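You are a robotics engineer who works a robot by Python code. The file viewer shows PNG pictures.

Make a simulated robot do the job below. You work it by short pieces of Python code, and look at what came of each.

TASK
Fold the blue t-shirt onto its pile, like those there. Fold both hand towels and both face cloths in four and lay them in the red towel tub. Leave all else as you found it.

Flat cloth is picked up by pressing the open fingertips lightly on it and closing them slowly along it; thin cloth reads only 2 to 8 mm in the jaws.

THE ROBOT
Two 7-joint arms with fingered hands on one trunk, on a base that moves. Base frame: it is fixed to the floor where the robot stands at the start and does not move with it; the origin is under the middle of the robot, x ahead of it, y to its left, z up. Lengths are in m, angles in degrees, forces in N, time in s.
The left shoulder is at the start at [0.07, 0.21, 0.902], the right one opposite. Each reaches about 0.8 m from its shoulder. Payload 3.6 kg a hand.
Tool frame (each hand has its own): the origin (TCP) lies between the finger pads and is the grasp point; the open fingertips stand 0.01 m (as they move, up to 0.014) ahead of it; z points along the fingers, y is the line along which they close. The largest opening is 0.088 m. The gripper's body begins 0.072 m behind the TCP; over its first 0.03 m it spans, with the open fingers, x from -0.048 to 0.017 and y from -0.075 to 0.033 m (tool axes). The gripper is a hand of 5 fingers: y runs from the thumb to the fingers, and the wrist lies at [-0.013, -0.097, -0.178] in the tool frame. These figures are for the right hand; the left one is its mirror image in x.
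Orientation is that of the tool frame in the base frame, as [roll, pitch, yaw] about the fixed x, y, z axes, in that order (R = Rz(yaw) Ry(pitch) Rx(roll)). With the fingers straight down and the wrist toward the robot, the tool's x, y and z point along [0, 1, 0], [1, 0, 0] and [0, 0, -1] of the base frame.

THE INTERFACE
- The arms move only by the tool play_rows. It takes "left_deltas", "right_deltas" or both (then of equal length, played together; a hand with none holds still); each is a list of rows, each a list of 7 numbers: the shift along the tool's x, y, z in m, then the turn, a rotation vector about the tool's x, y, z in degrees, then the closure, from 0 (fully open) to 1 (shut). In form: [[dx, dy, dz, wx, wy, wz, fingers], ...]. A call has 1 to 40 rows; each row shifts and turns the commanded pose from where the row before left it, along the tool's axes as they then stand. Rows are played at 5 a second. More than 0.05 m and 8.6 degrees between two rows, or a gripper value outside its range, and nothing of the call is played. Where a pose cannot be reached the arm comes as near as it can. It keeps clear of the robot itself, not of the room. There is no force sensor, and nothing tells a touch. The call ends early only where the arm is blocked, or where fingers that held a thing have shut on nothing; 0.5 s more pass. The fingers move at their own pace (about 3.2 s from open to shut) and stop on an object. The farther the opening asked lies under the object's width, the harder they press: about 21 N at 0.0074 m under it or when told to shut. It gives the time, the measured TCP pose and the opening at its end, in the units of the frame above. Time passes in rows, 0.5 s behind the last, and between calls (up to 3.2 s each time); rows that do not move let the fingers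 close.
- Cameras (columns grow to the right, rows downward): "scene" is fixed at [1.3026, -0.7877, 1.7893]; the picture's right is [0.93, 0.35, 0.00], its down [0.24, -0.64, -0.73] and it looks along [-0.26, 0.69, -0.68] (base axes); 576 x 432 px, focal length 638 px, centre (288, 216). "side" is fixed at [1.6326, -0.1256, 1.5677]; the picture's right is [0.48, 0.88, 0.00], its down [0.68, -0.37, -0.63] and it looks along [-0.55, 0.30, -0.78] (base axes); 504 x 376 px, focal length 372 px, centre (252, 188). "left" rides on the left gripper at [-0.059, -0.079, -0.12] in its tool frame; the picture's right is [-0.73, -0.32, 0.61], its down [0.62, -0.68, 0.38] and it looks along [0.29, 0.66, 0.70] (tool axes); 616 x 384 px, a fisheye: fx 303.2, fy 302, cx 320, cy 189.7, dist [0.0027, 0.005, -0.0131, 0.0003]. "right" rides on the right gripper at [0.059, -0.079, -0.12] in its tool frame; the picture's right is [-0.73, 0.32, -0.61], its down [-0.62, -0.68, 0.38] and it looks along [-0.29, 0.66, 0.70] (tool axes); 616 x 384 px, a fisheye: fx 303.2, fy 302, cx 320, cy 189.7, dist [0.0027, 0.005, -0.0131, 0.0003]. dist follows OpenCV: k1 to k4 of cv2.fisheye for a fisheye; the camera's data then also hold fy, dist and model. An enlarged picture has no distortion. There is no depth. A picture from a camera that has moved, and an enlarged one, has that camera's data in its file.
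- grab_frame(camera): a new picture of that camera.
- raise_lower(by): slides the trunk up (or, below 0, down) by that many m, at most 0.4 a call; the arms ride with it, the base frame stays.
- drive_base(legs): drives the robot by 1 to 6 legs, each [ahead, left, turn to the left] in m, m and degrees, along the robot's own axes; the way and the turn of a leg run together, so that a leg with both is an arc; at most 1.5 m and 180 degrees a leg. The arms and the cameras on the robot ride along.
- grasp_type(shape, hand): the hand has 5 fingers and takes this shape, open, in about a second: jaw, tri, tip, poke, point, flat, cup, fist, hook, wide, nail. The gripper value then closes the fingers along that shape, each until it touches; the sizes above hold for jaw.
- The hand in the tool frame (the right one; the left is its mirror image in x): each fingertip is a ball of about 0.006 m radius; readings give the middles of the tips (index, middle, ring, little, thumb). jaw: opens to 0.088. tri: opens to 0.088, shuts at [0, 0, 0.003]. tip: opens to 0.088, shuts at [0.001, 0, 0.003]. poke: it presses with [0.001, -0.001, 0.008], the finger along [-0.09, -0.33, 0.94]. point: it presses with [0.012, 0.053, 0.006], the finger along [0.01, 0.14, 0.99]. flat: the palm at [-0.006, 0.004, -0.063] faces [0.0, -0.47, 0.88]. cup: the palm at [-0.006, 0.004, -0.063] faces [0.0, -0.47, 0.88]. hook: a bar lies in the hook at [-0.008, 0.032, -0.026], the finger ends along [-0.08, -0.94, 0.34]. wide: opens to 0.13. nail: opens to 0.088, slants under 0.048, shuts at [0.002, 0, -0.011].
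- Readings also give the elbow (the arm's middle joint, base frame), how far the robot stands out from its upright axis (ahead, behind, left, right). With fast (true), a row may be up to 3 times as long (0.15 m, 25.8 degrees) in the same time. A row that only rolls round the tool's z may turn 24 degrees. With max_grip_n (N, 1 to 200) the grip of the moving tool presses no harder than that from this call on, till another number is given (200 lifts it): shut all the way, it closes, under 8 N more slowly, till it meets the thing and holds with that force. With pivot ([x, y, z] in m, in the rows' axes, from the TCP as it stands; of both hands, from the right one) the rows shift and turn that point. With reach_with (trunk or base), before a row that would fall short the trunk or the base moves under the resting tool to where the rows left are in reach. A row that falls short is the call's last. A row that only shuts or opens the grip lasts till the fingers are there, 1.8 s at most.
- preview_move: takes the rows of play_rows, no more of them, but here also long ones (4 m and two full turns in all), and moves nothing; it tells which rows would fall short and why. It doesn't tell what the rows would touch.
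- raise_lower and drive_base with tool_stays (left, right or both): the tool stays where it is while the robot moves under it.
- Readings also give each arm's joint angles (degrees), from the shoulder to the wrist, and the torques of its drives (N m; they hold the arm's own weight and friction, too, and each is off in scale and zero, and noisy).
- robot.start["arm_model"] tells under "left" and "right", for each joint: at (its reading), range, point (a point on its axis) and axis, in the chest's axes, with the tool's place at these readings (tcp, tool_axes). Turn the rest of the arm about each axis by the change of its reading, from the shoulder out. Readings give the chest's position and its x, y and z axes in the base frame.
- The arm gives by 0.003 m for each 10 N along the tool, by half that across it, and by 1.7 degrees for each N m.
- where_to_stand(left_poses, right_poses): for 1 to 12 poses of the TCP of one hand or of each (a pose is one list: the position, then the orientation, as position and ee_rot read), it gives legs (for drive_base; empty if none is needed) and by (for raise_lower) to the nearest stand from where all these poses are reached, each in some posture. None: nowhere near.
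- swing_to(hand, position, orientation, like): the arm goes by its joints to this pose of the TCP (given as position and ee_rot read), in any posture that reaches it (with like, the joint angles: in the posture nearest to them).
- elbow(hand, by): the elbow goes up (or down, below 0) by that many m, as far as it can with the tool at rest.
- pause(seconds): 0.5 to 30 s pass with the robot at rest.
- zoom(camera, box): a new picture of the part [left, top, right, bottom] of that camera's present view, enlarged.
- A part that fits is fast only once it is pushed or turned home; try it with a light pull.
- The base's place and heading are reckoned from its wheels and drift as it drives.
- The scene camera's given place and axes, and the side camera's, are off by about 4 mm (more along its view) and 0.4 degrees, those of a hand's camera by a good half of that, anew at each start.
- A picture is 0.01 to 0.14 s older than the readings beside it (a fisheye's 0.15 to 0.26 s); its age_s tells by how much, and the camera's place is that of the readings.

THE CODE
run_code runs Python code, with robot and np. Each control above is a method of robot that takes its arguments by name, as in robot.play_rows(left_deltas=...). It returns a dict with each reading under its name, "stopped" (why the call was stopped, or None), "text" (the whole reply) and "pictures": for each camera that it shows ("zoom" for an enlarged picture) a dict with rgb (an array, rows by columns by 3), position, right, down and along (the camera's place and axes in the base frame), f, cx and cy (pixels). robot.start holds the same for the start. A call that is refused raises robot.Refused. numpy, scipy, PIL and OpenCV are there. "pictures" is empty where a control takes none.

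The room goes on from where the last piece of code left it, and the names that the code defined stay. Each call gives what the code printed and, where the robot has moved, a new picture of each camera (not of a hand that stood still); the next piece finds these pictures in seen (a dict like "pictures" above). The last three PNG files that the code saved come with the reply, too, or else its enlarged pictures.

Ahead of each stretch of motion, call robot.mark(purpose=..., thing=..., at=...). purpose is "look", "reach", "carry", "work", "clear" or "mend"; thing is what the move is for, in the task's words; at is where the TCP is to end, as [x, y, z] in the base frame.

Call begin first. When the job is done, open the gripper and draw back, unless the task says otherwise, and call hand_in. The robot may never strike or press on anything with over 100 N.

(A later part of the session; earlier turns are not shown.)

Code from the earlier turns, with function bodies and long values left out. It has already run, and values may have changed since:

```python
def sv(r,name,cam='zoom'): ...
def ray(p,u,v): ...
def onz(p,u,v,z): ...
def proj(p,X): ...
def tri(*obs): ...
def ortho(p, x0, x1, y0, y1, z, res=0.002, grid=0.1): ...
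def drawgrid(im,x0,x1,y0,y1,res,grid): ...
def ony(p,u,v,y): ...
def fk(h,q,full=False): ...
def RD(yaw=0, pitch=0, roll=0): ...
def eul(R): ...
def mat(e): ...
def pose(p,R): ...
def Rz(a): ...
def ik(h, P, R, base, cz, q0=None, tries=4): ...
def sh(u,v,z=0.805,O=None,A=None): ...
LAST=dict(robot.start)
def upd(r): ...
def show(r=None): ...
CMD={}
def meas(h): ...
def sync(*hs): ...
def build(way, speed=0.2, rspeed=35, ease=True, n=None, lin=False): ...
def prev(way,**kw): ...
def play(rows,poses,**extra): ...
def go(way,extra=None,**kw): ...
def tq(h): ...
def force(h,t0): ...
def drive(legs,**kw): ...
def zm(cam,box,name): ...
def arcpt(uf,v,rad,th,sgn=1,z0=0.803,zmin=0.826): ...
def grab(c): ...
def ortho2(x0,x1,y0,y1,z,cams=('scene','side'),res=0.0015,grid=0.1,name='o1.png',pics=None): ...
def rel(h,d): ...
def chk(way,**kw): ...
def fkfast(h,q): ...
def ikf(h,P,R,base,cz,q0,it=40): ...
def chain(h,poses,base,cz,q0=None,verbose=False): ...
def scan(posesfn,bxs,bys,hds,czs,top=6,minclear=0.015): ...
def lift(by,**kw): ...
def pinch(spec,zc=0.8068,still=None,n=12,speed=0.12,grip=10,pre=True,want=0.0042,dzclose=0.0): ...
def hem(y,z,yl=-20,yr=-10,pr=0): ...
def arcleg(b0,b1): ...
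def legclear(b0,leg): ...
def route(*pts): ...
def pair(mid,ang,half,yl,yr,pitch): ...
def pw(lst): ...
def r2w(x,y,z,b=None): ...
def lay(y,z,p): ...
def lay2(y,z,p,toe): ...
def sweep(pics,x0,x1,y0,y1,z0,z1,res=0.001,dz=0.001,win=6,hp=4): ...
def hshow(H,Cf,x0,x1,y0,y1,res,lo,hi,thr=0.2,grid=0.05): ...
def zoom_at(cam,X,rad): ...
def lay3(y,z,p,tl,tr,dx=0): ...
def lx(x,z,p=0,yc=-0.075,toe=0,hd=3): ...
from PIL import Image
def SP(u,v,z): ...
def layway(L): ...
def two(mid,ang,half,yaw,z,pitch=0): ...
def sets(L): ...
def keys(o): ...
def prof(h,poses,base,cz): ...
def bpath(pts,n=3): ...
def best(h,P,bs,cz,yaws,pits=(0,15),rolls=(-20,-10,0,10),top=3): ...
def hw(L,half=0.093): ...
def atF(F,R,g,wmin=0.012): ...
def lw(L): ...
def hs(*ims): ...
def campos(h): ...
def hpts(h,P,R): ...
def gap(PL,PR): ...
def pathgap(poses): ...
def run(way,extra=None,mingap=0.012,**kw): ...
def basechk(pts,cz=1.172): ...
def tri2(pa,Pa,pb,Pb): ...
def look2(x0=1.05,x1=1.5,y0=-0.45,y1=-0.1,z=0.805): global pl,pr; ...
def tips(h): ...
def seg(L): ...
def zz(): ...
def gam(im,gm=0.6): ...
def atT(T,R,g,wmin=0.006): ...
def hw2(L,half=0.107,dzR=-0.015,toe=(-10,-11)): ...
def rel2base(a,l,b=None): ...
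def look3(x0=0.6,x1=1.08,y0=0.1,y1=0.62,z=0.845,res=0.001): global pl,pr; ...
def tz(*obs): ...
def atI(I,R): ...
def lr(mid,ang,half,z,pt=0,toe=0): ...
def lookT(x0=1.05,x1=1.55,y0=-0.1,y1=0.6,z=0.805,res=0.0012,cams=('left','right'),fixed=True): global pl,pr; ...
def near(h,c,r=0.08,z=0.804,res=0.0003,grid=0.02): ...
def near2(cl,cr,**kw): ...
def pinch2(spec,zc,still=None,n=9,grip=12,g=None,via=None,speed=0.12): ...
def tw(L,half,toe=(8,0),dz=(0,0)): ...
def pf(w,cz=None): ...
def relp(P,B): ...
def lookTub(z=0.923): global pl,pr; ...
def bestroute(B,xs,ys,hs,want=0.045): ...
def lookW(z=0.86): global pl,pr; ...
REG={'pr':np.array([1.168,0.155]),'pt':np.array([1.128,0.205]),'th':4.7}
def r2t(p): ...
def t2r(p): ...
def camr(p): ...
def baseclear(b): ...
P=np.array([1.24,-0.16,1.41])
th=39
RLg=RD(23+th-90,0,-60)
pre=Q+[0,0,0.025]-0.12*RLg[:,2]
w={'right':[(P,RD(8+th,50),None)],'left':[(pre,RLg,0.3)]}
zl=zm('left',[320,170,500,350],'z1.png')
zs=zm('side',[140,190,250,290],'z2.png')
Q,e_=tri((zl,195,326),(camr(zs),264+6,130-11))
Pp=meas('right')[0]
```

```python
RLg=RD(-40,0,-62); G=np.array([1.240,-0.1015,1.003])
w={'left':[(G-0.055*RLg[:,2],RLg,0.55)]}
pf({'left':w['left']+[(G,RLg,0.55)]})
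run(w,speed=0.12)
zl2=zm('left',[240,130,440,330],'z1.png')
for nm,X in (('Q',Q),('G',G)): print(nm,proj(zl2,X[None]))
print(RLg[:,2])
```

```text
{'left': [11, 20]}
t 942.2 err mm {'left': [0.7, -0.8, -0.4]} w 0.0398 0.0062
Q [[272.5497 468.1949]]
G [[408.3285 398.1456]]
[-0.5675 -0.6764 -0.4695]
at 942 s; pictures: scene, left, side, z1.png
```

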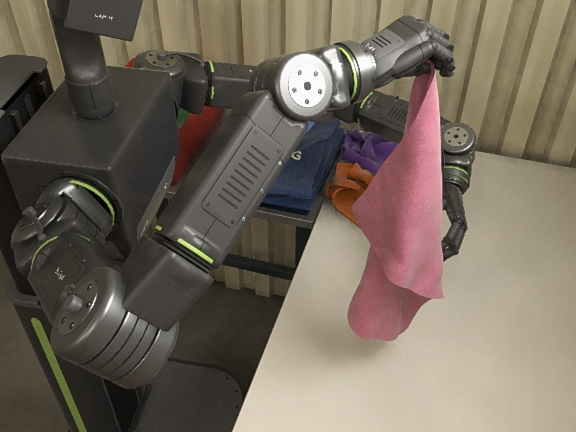

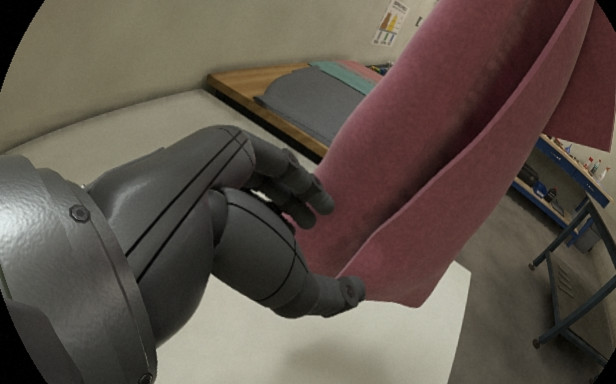

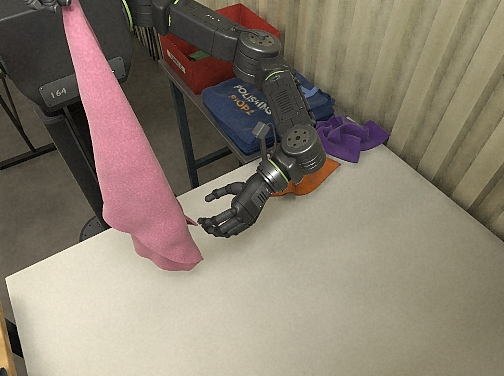

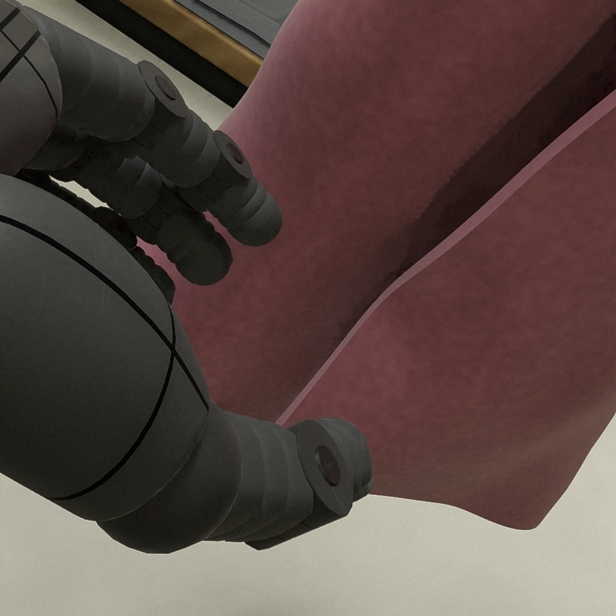

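```python
G2=G+0.003*RLg[:,1]
go({'left':[(G2,RLg,0.58)]},n=4)
go({'left':[(None,None,1.0)]},n=1,extra={'max_grip_n':12})
zl2=zm('left',[240,130,440,330],'z1.png'); print(LAST['left_fingertips'])
zs=zm('side',[140,170,270,290],'z2.png')
```

```text
t 944.0 err mm {'left': [0.9, -0.7, 0.2]} w 0.0374 0.0062
t 946.3 err mm {'left': [0.9, -0.5, 0.5]} w 0.0 0.0062
[[-0.0044, 0.002, 0.0031], [0.0078, 0.0016, 0.0054], [0.0225, -0.0012, -0.0002], [0.0361, -0.0001, -0.01], [0.001, -0.009, 0.0039]]
at 947 s; pictures: scene, left, side, z1.png, z2.png
```

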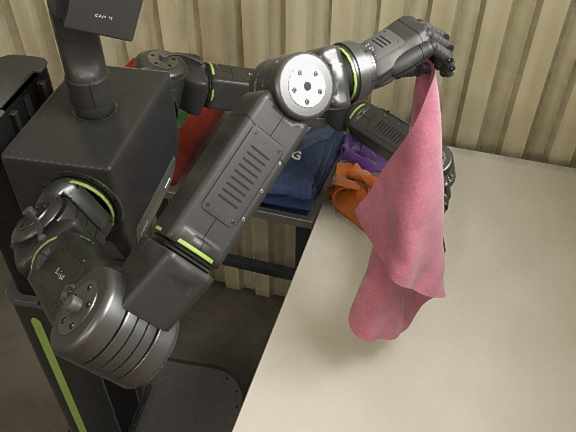

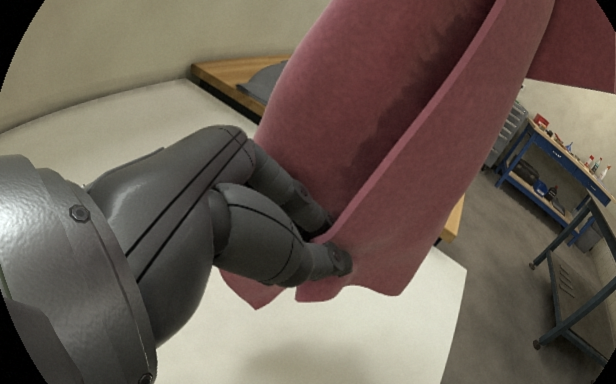

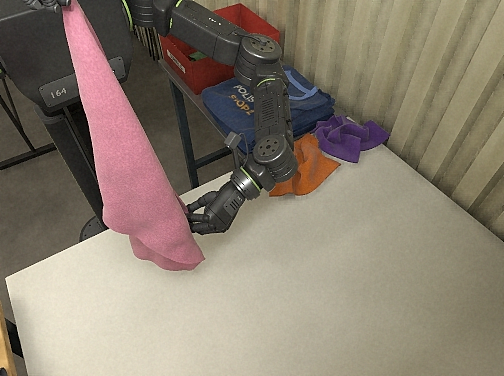

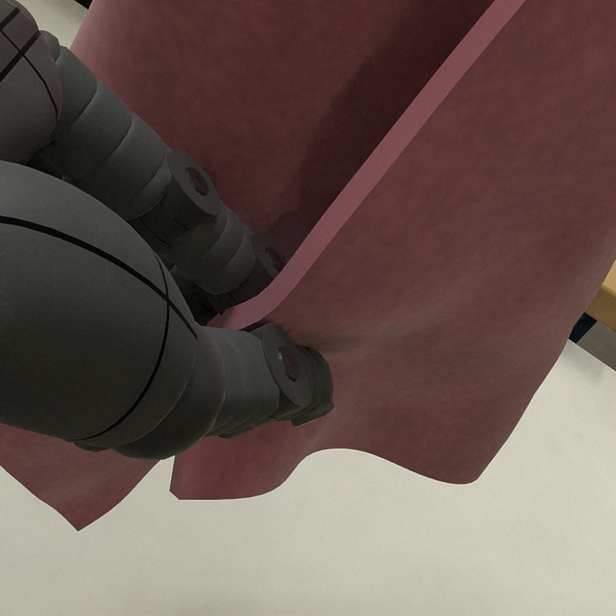

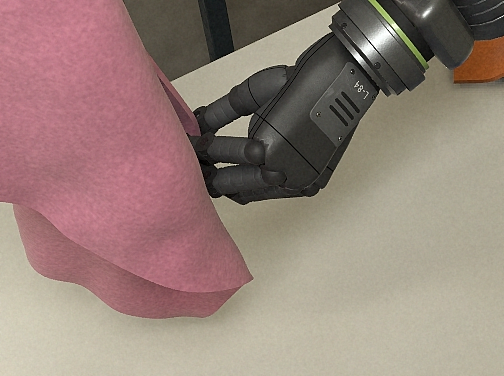

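```python
robot.mark(purpose='work',thing='pink hand towel',at=[1.335,-0.11,1.15])
def seg2(mid,phi,ang,half):
    n=np.array([-np.sin(np.radians(ang)),np.cos(np.radians(ang)),0]); d=n*np.cos(np.radians(phi))+np.array([0,0,-np.sin(np.radians(phi))])
    return np.array(mid)+half*d,np.array(mid)-half*d
w={'left':[],'right':[]}
for mid,phi,RL,RR in [((1.262,-0.125,1.215),58,RD(-25,3,-42),RD(32,42,5)),((1.295,-0.115,1.205),30,RD(-8,8,-20),RD(16,28,10)),((1.335,-0.11,1.15),0,RD(4,12,0),RD(4,14,15))]:
    a,c=seg2(mid,phi,4,0.2); w['left'].append((a,RL,None)); w['right'].append((c,RR,None))
pf(w)
run(w,speed=0.17,rspeed=30)
zz()
```

```text
{'left': [37, 36, 24], 'right': [24, 29, 32]}
t 952.1 err mm {'left': [0.3, -0.6, -0.4], 'right': [-0.6, -0.4, 1.0]} w 0.0 0.0062
at 953 s; pictures: scene, right, left, side, z2.png
```

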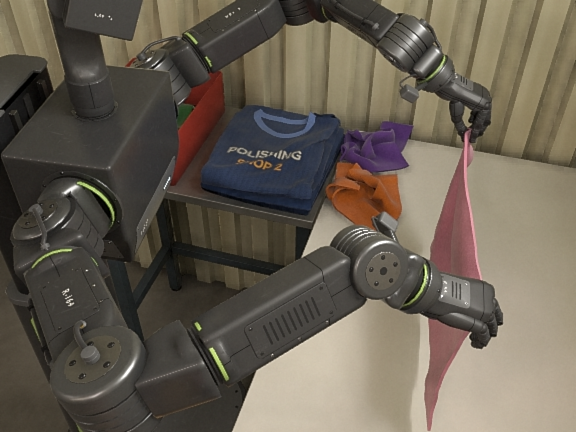

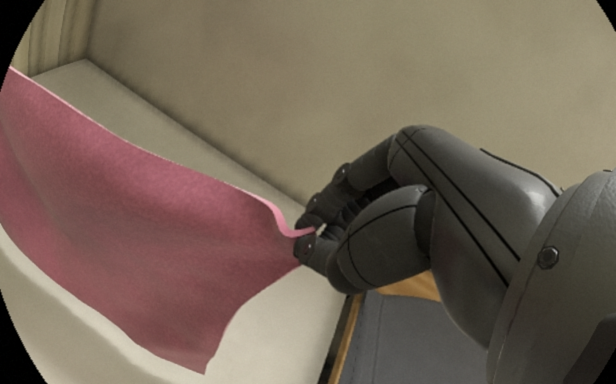

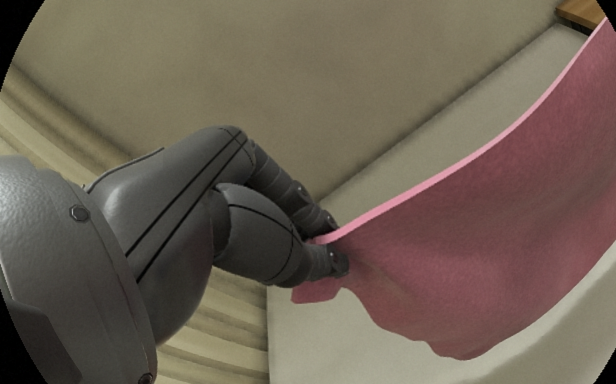

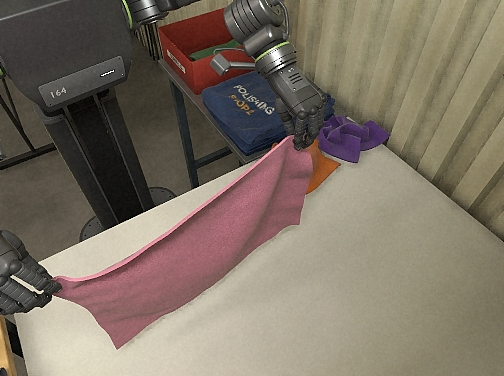

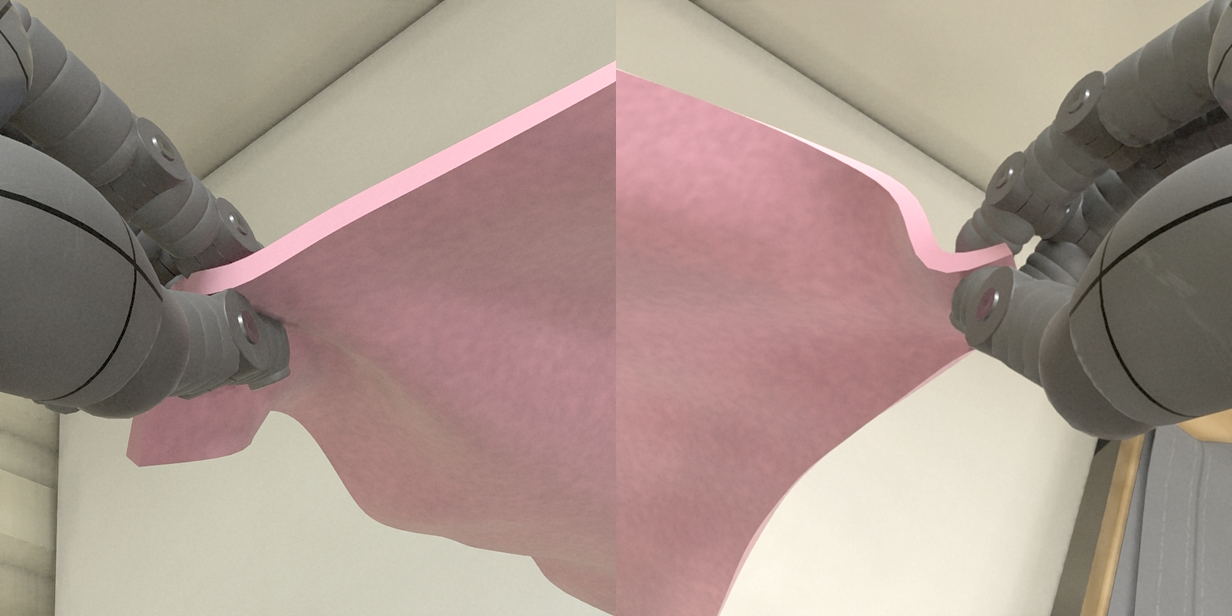

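```python
pl=grab('left'); pr=grab('right'); sd=camr(grab('side')); sc=camr(grab('scene'))
print(tz((pr,205,374),(sd,117+1,349-3),(sc,430,430))); print(tz((pl,427,342),(sd,300+1,223-3)))
def tw2(L,half,toe=(0,0),roll=(0,0),dz=(0,0)):
    w={'left':[],'right':[]}
    for mid,ang,z,pt in L:
        T=two(mid,ang,half,0,z)
        for i,h in enumerate(('left','right')): w[h].append((T[h][0]+[0,0,dz[i]],RD(ang+toe[i],pt,roll[i]),None))
    return w
ang=4; e=np.array([np.cos(np.radians(ang)),np.sin(np.radians(ang))]); m0=np.array([1.335,-0.11])
w=tw2([(m0-0.01*e,ang,1.11,10),(m0-0.09*e,ang,1.04,2),(m0-0.19*e,ang,0.97,-8),(m0-0.25*e,ang,0.95,-16)],0.202,roll=(0,15))
pf(w); print(chk(w)[0])
```

```text
(array([ 1.338 , -0.3056,  0.8672]), [0.0019, 0.0032, 0.0044])
(array([1.3278, 0.1299, 0.9095]), [0.0106, 0.0106])
{'left': [25, 21, 15, 8], 'right': [32, 28, 14, 7]}
True
at 954 s; pictures: scene, side
```

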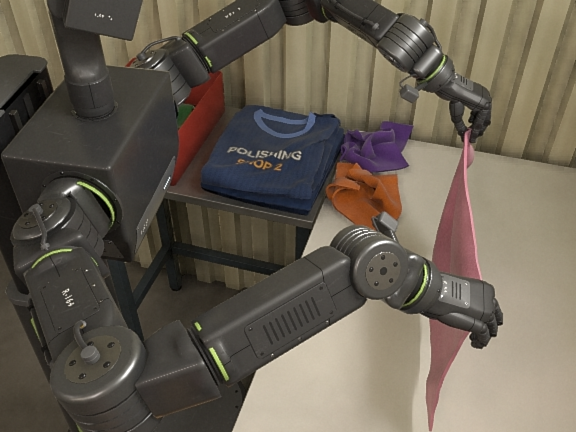

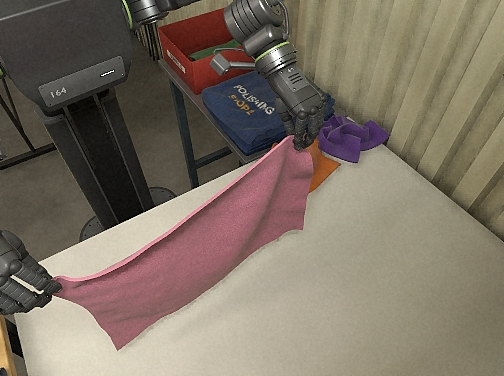

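```python
robot.mark(purpose='work',thing='pink hand towel',at=[1.085,-0.14,0.945])
m0=np.array([1.335,-0.123])
w=tw2([(m0-0.005*e,ang,1.11,10),(m0-0.085*e,ang,1.04,2),(m0-0.185*e,ang,0.965,-8),(m0-0.25*e,ang,0.945,-16)],0.203,roll=(0,15))
run(w,speed=0.13)
lookT(1.0,1.4,-0.42,0.2,res=0.0011)
```

```text
t 958.0 err mm {'left': [-0.1, -1.0, 0.3], 'right': [-0.3, -0.8, 1.3]} w 0.0 0.0062
at 959 s; pictures: scene, right, left, side, o2.png, o1.png
```

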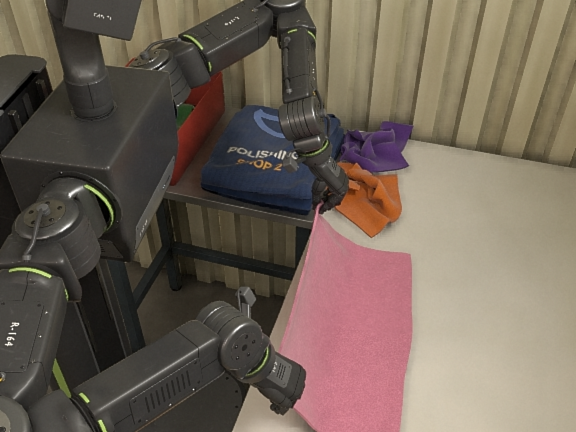

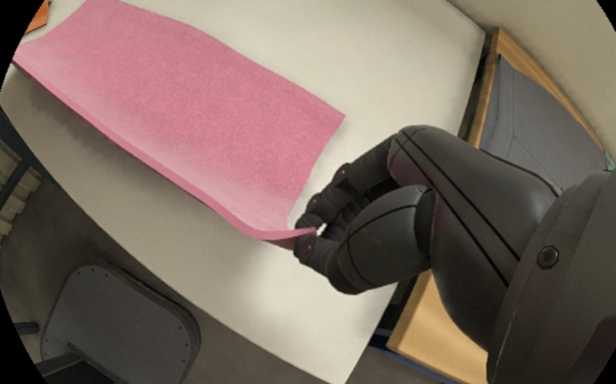

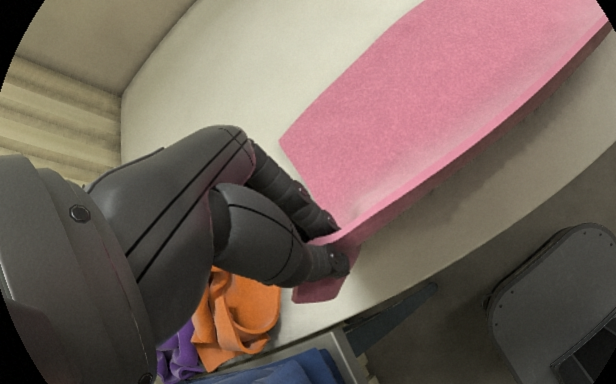

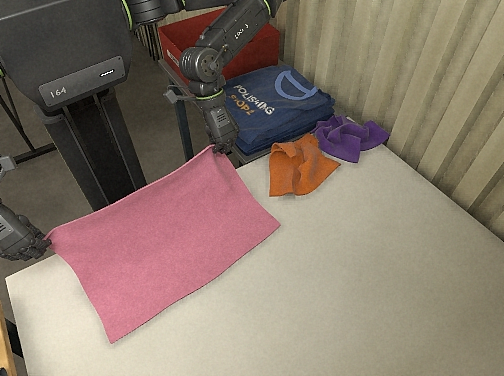

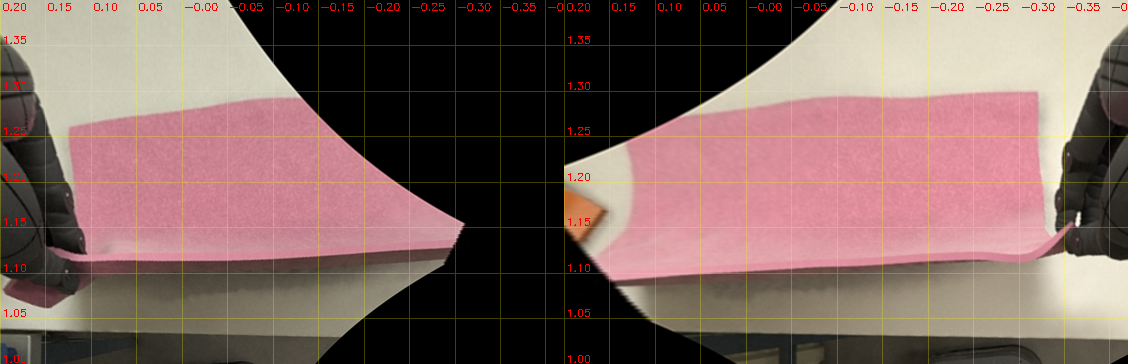

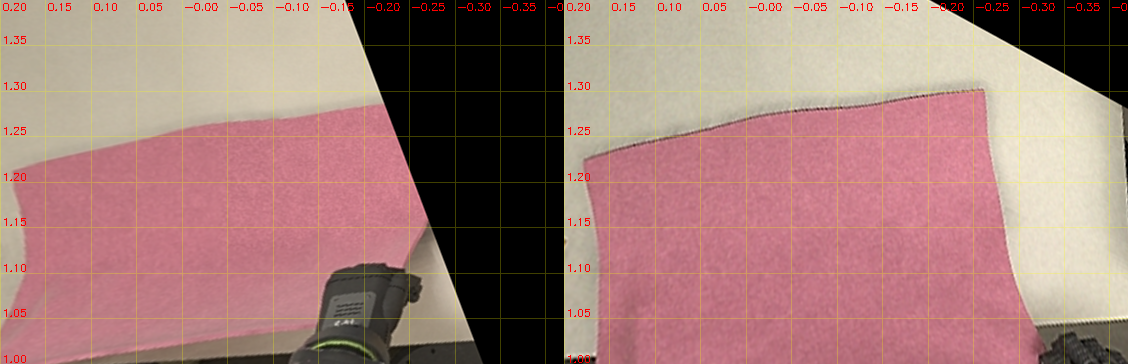

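```python
robot.mark(purpose='work',thing='pink hand towel',at=[1.27,-0.11,0.826])
mf=np.array([1.270,-0.110]); ang=6; e=np.array([np.cos(np.radians(ang)),np.sin(np.radians(ang))])
w=tw2([(mf-0.10*e,5,0.925,-20),(mf-0.035*e,ang,0.872,-24),(mf,ang,0.828,-26)],0.203,roll=(0,12))
pf(w)
run(w,speed=0.11)
lookT(1.0,1.4,-0.42,0.2,z=0.808,res=0.0011)
zz()
```

```text
{'left': [19, 23, 24], 'right': [24, 28, 28]}
t 961.6 err mm {'left': [0.4, -0.8, 0.1], 'right': [-0.2, 0.1, 0.9]} w 0.0 0.0062
at 962 s; pictures: scene, right, left, side, o2.png, o1.png, z2.png
```

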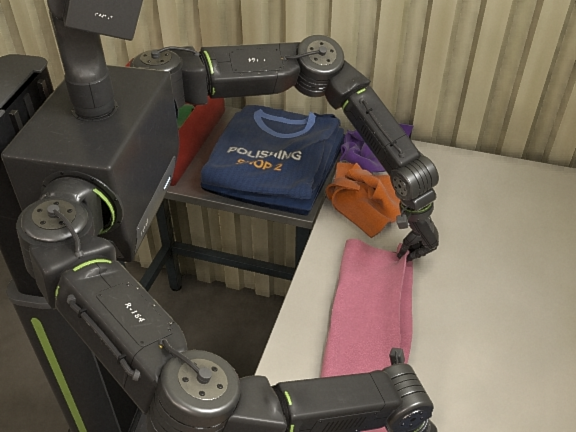

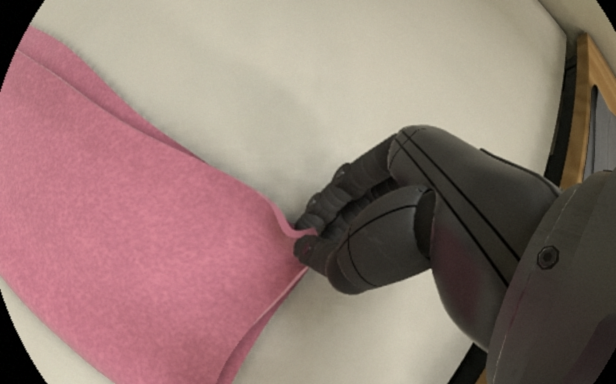

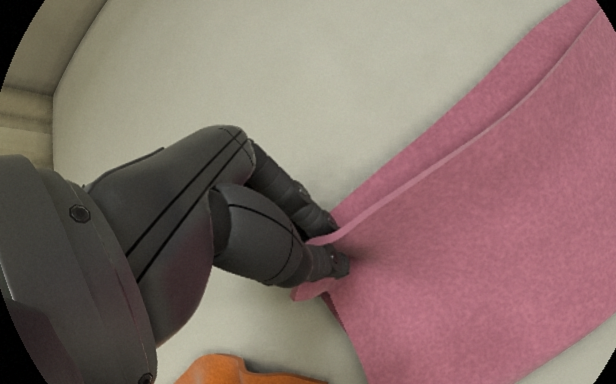

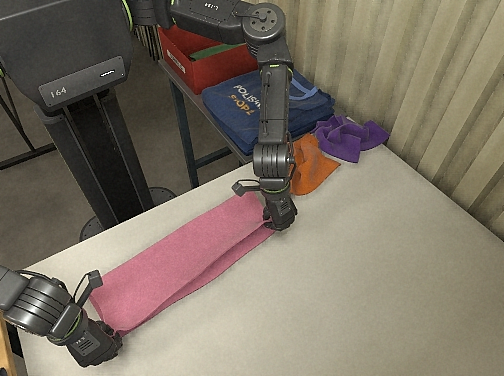

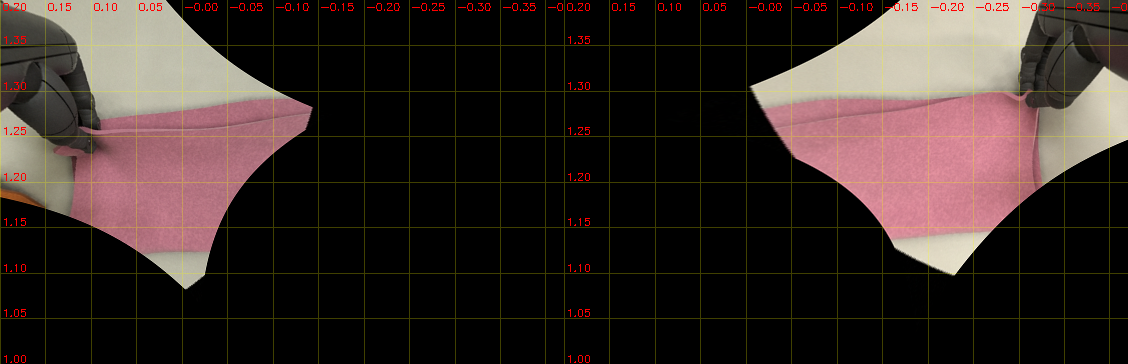

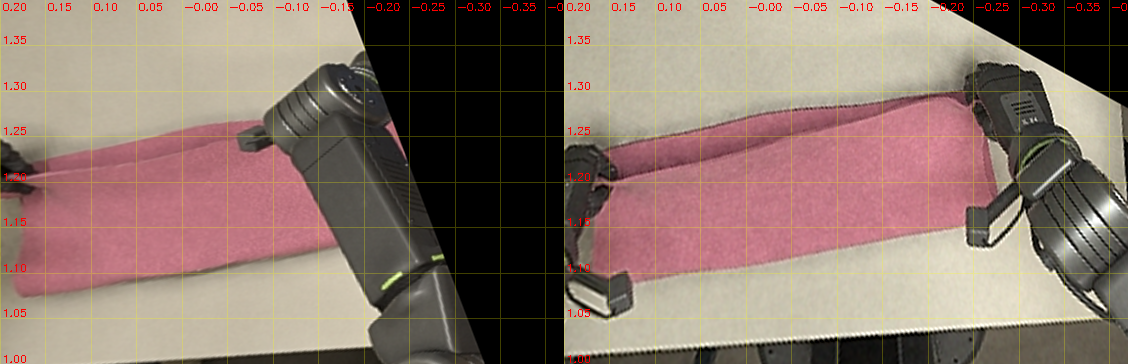

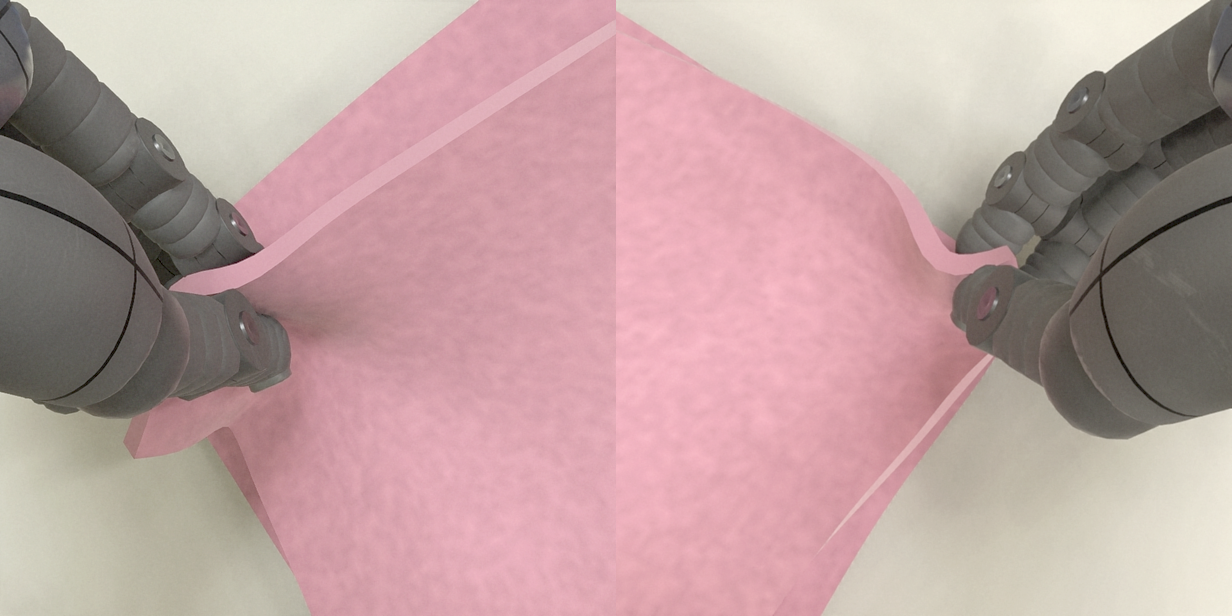

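```python
e3=np.r_[e,0]
pL=CMD['left'][0]+0.010*e3; pR=CMD['right'][0]+0.003*e3+[0,-0.002,0]
run({'left':[(pL,RD(6,-20),None)],'right':[(pR,RD(6,-20,12),None)]},n=2,ease=False)
robot.mark(purpose='clear',thing='pink hand towel',at=[1.29,-0.11,0.9])
g=0.6
TL=pL-0.007*e3+[0,0,0.0]; TR=pR-0.007*e3+[0,0,0.0]
RL=RD(6,2); RR=RD(6,2,8)
w={'left':[(atT(TL,RL,g),RL,g),(atT(TL+0.012*e3+[0,0,0.015],RL,g),RL,None),(atT(TL+0.005*e3+[0,0,0.06],RL,g),RD(0,2),0.5),((1.215,-0.085,0.89),RD(-84,0),0.3)],
   'right':[(atT(TR,RR,g),RR,g),(atT(TR+0.01*e3+[0,0,0.015],RR,g),RR,None),(atT(TR+0.005*e3+[0,0,0.06],RR,g),RR,None),((1.20,-0.46,1.0),RD(0,0),0.55)]}
pf(w)
run(w,speed=0.16,rspeed=41)
lookT(1.05,1.38,-0.38,0.18,z=0.808,res=0.0009)
```

```text
t 962.6 err mm {'left': [0.3, -0.3, -0.3], 'right': [0.2, -0.0, 1.0]} w 0.0 0.0062
{'left': [31, 30, 31, 35], 'right': [30, 33, 37, 17]}
t 967.5 err mm {'left': [0.4, -0.6, -0.1], 'right': [-0.3, -0.7, 0.5]} w 0.0636 0.0378
at 967 s; pictures: scene, right, left, side, o2.png, o1.png
```

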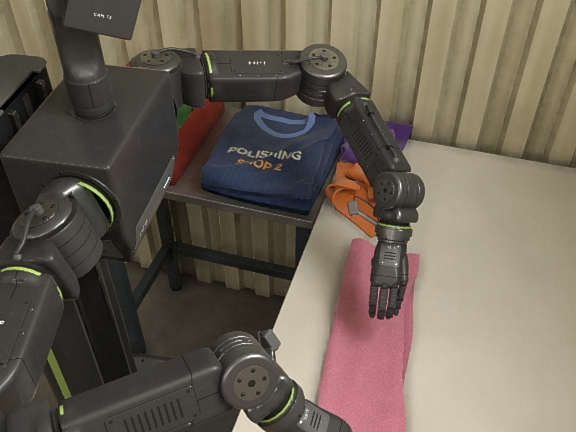

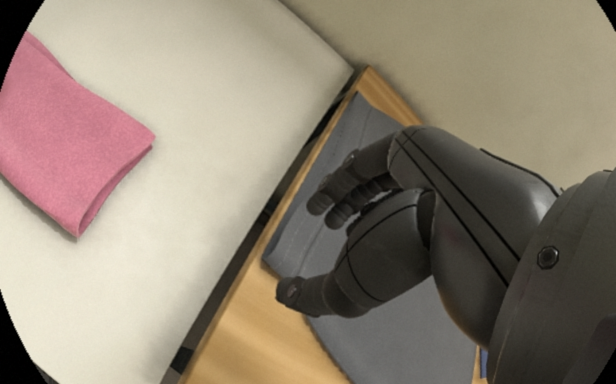

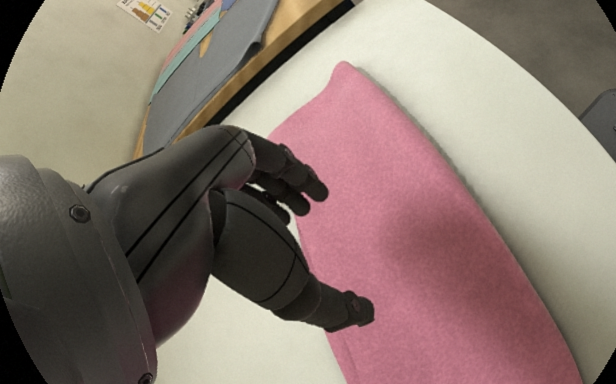

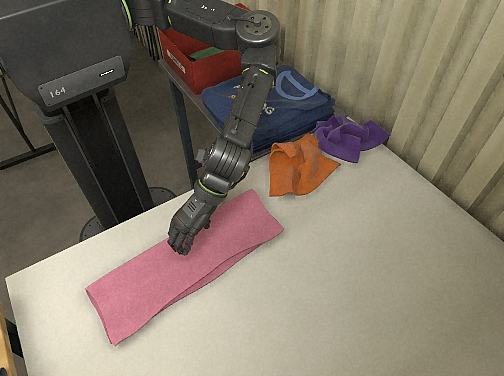

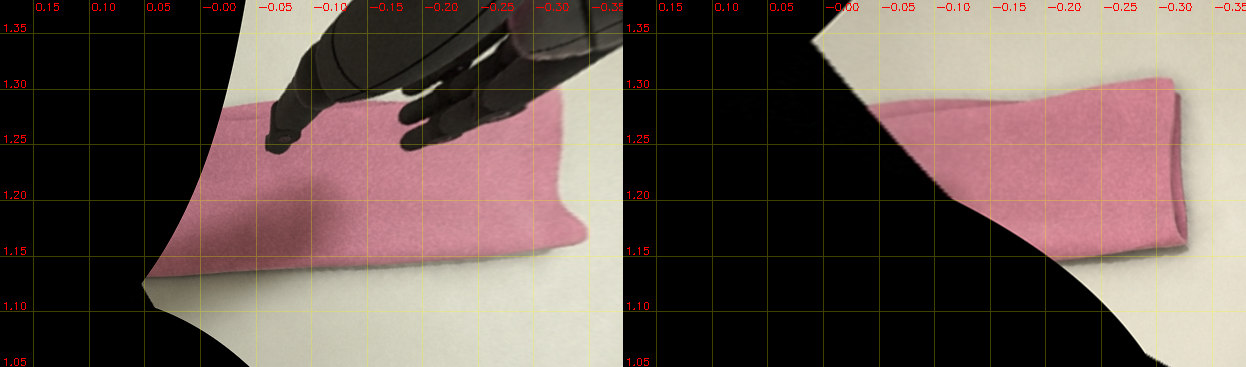

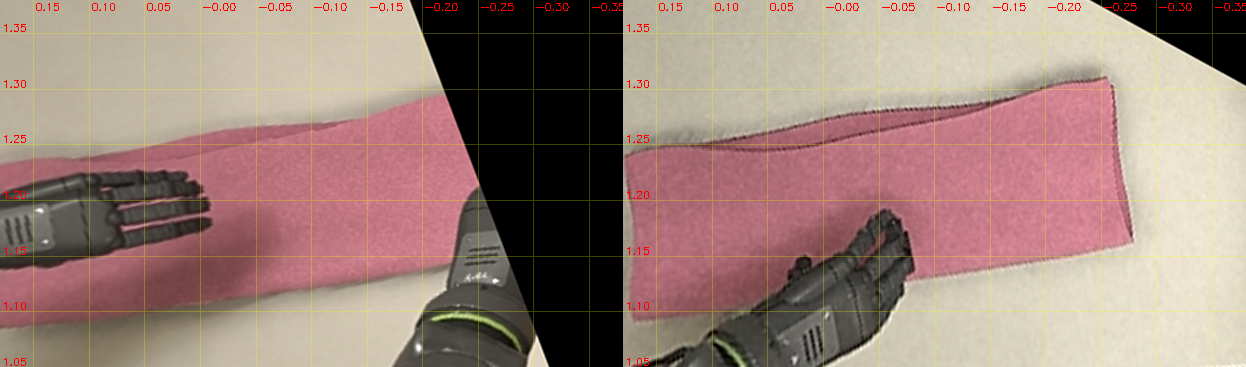

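```python
robot.mark(purpose='reach',thing='pink hand towel',at=[1.209,-0.106,0.815])
pinch2({'left':((1.209,-0.106),RD(-85,0))},0.8095,n=12,grip=12,g=0.32)
zl=zm('left',[200,100,480,384],'z1.png'); zm('side',[130,210,250,320],'z3.png');
```

```text
t 969.1 err mm {'left': [-0.1, -1.4, -0.7]} w 0.062 0.0378
t 970.2 err mm {'left': [0.0, -2.0, 4.5]} w 0.0573 0.0378
press {'left': array([ 0.4, -0. ,  8.6])}
t 973.5 err mm {'left': [0.3, -2.7, 4.7]} w 0.0199 0.0378
closed {'left': array([ 1.2, -2.3,  9.3])}
left [1.2093, -0.1087, 0.8142] [[-0.0049, 0.015, 0.0037], [0.0103, 0.0157, 0.002], [0.0229, 0.0131, 0.0004], [0.0364, 0.0129, -0.0108], [0.0005, -0.0072, -0.0003]]
at 973 s; pictures: scene, left, side, z1.png, z3.png
```

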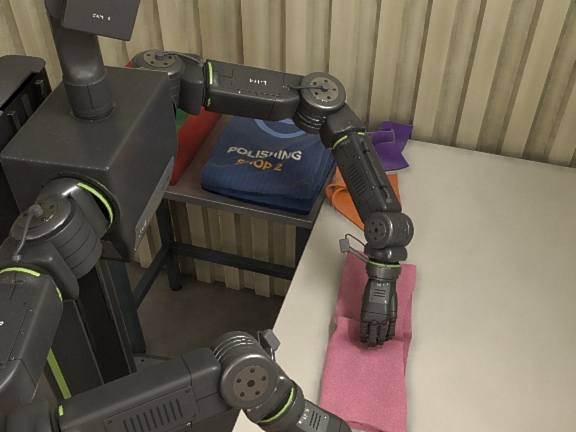

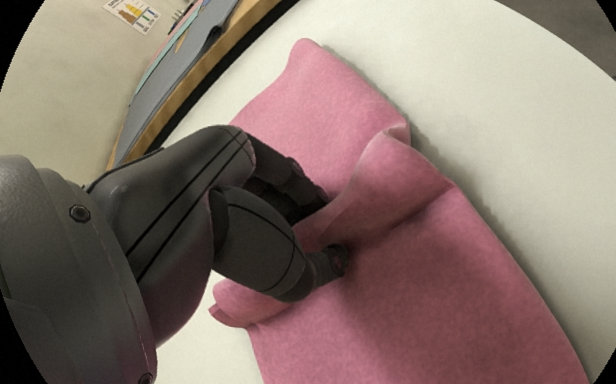

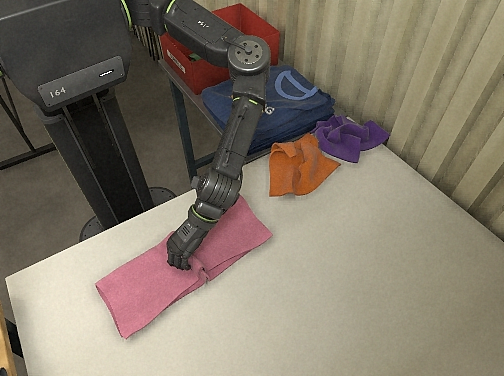

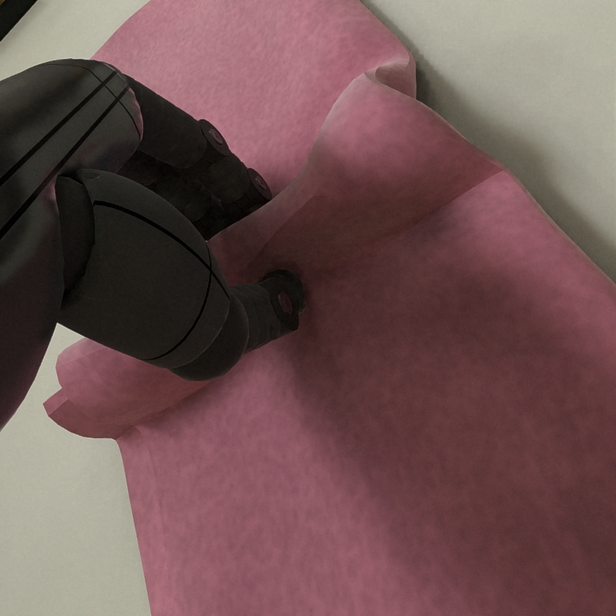

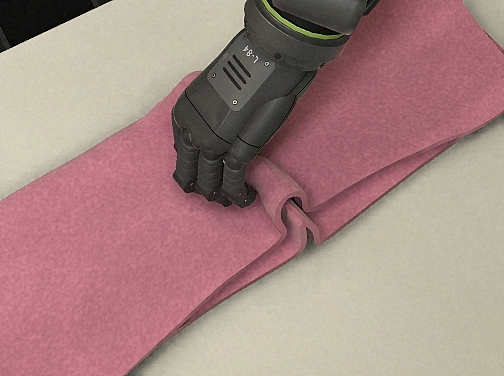

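```python
def tubstand():
    c=t2r([0.497,0.366,0])[:2]; ax=93.9-REG['th']; hd=ax+2.4
    return [float(x) for x in (*(c-Rz(hd)[:2,:2]@np.array([0.66,0.124])),hd)]
Bt=tubstand(); print(Bt)
robot.mark(purpose='carry',thing='pink hand towel',at=[float(x) for x in rel2base(0.41,0.145,Bt)]+[1.135])
m=rel2base(0.41,0.145); hd=LAST['robot x, y, heading'][2]
w={'left':[((1.209,-0.106,0.90),RD(-85,0),None),((1.205,-0.10,1.03),RD(-78,0),None),((1.16,-0.02,1.10),RD(-40,0),None),(np.r_[m,1.135],RD(hd-2,0),None)]}
pf(w); legs=route(Bt)
run(w,speed=0.15,rspeed=36)
zl=zm('left',[200,100,500,384],'z1.png'); print(LAST['left_fingertips'])
```

```text
[0.6946938446298152, -0.2891185745016517, 91.60000000000001]
{'left': [34, 30, 27, 10]}
leg [-0.126 -0.106 86.   ] clear 0.071
t 978.3 err mm {'left': [1.1, -1.1, -0.3]} w 0.0113 0.0378
[[-0.0052, 0.0122, 0.0036], [0.0091, 0.013, 0.0032], [0.0226, 0.0081, 0.0014], [0.0348, 0.0087, -0.0092], [0.003, -0.0077, 0.0017]]
at 979 s; pictures: scene, left, side, z1.png
```

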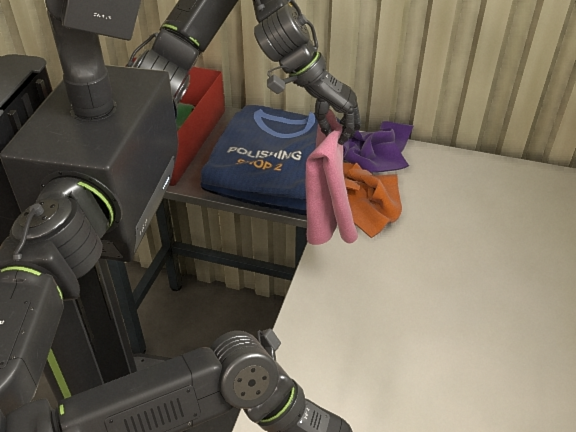

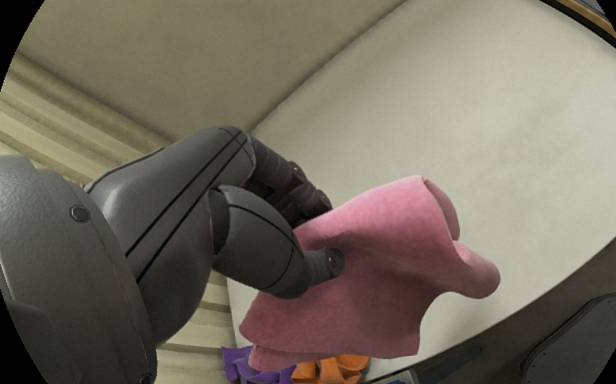

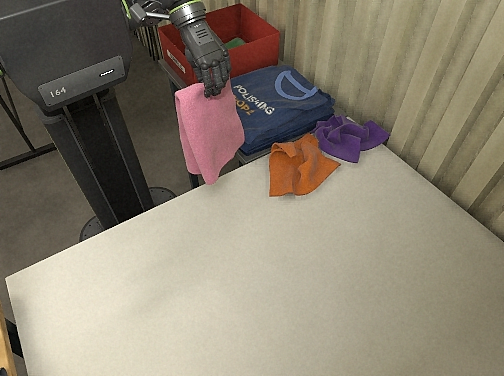

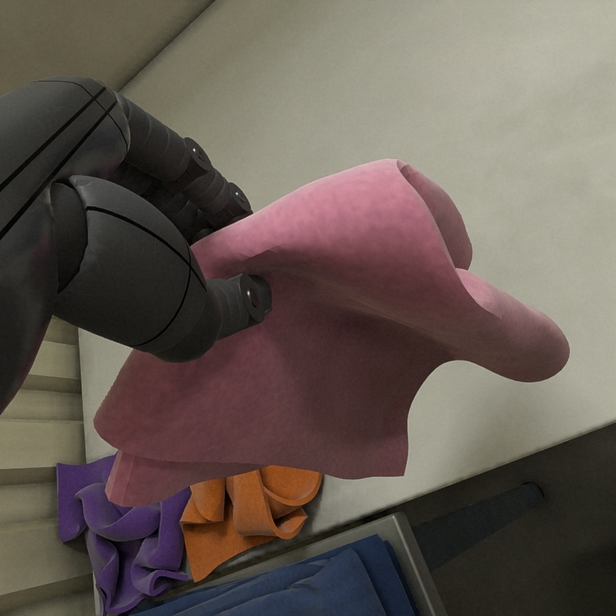

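```python
drive(legs); show()
lookTub()
zl=zm('left',[200,100,500,384],'z1.png')
```

```text
drive -> [0.6933, -0.2852, 92.2] t 983.8 stopped None w 0.0109 0.0378
left [0.5326, 0.1196, 1.1349] [-179.9, -0.2, -179.6] w 0.0109 q [149.5, 49.2, -122.1, 134.4, 90.6, -68.6, 79.5] elb [0.26, -0.107, 1.352]
right [1.0421, 0.1966, 1.0006] [179.9, -0.1, 176.8] w 0.0378 q [105.7, 86.7, -104.6, 122.4, -115.0, 63.2, -132.8] elb [1.203, -0.152, 1.176]
base [0.6933, -0.2852, 92.2] chest [0.6939, -0.2839, 1.1707] t 983.8 stopped None
at 985 s; pictures: scene, right, left, side, o2.png, o1.png, z1.png
```

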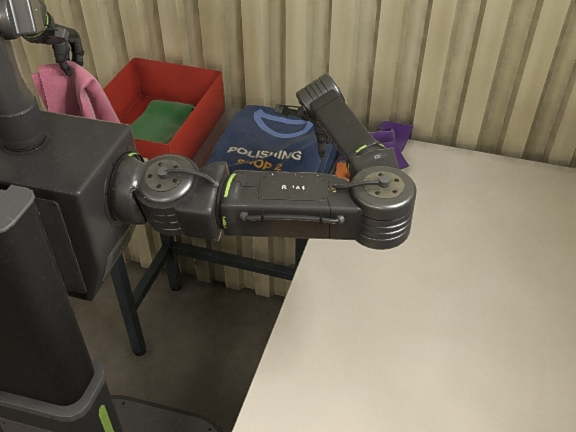

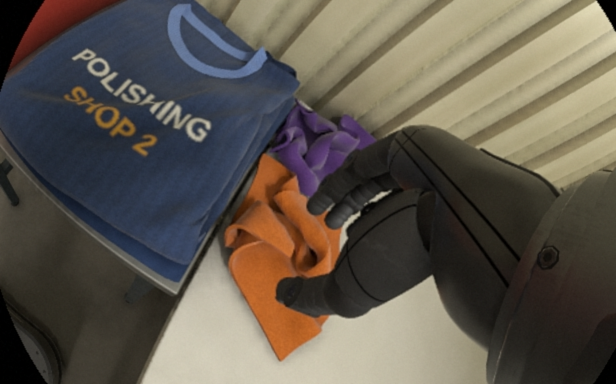

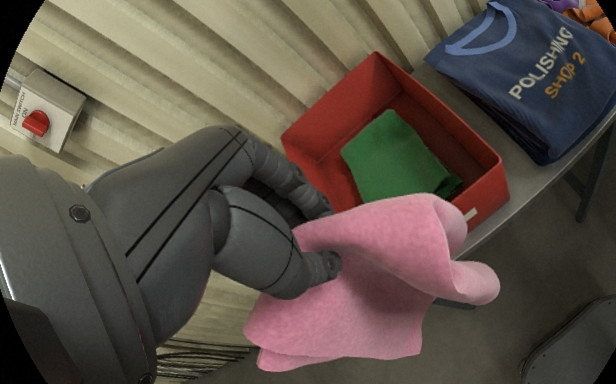

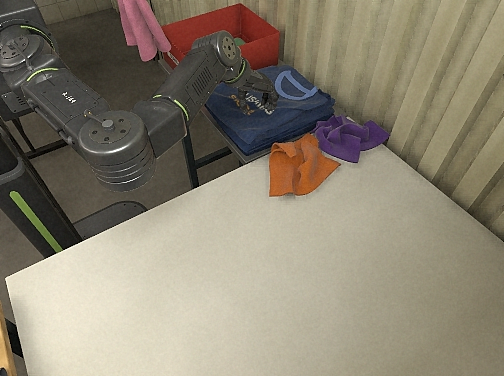

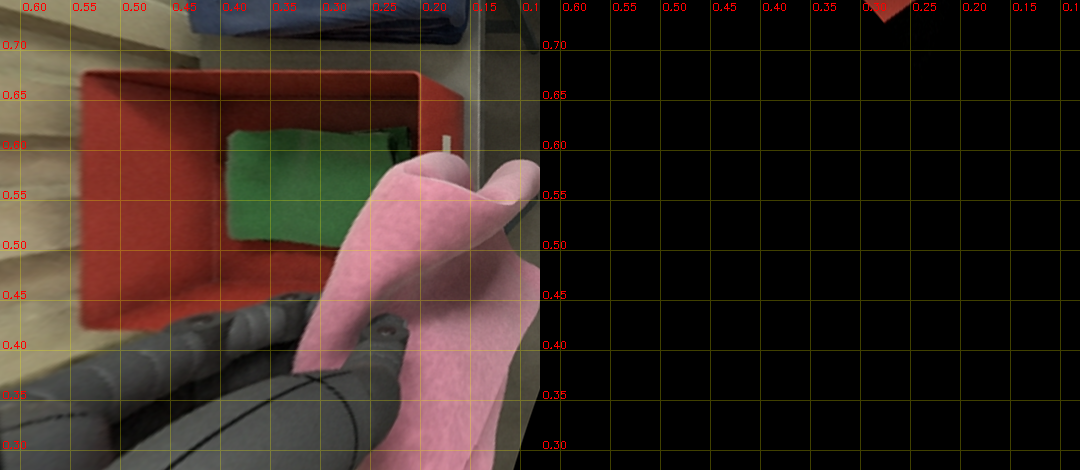

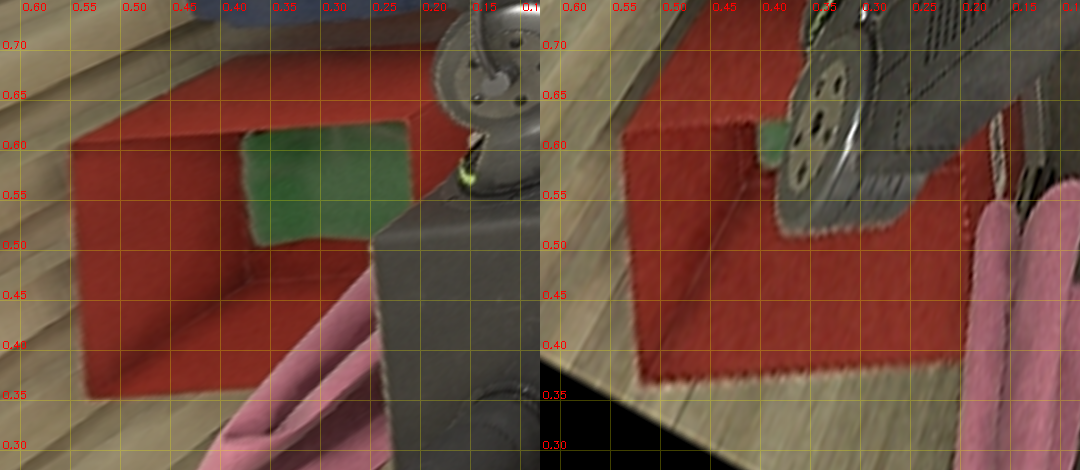

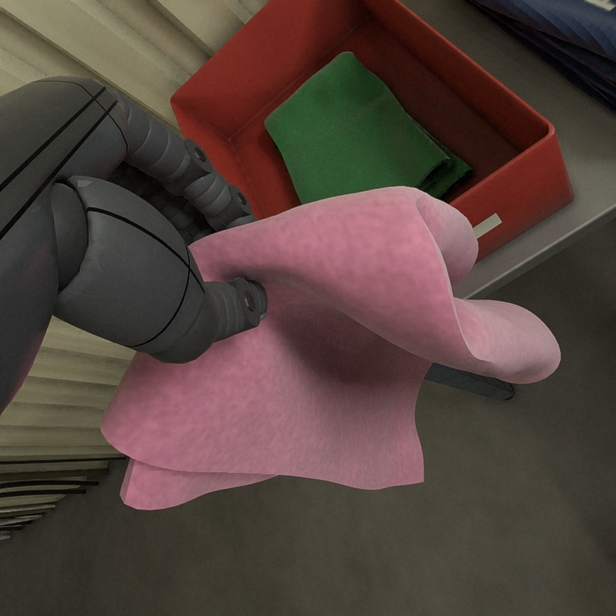

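```python
robot.mark(purpose='carry',thing='pink hand towel',at=[0.55,0.458,0.848])
x0=0.551
w={'left':[((x0,0.125,1.06),RD(90,-8),None),((x0,0.2,1.04),RD(90,-10),None),((x0,0.28,1.005),RD(90,-10),None),((x0,0.35,0.93),RD(90,-8),None),((x0,0.41,0.88),RD(90,-4),None),((x0,0.456,0.85),RD(90,2),None)]}
pf(w)
run(w,speed=0.12)
zl=zm('left',[220,100,616,384],'z1.png')
Image.fromarray(gam(ortho(zl,0.38,0.73,0.17,0.56,0.83,res=0.0006,grid=0.05),0.75)).save('o2.png')
```

```text
{'left': [12, 19, 22, 27, 31, 0]}
t 991.0 err mm {'left': [1.4, 0.9, -0.1]} w 0.0094 0.0378
at 991 s; pictures: scene, left, side, z1.png, o2.png
```

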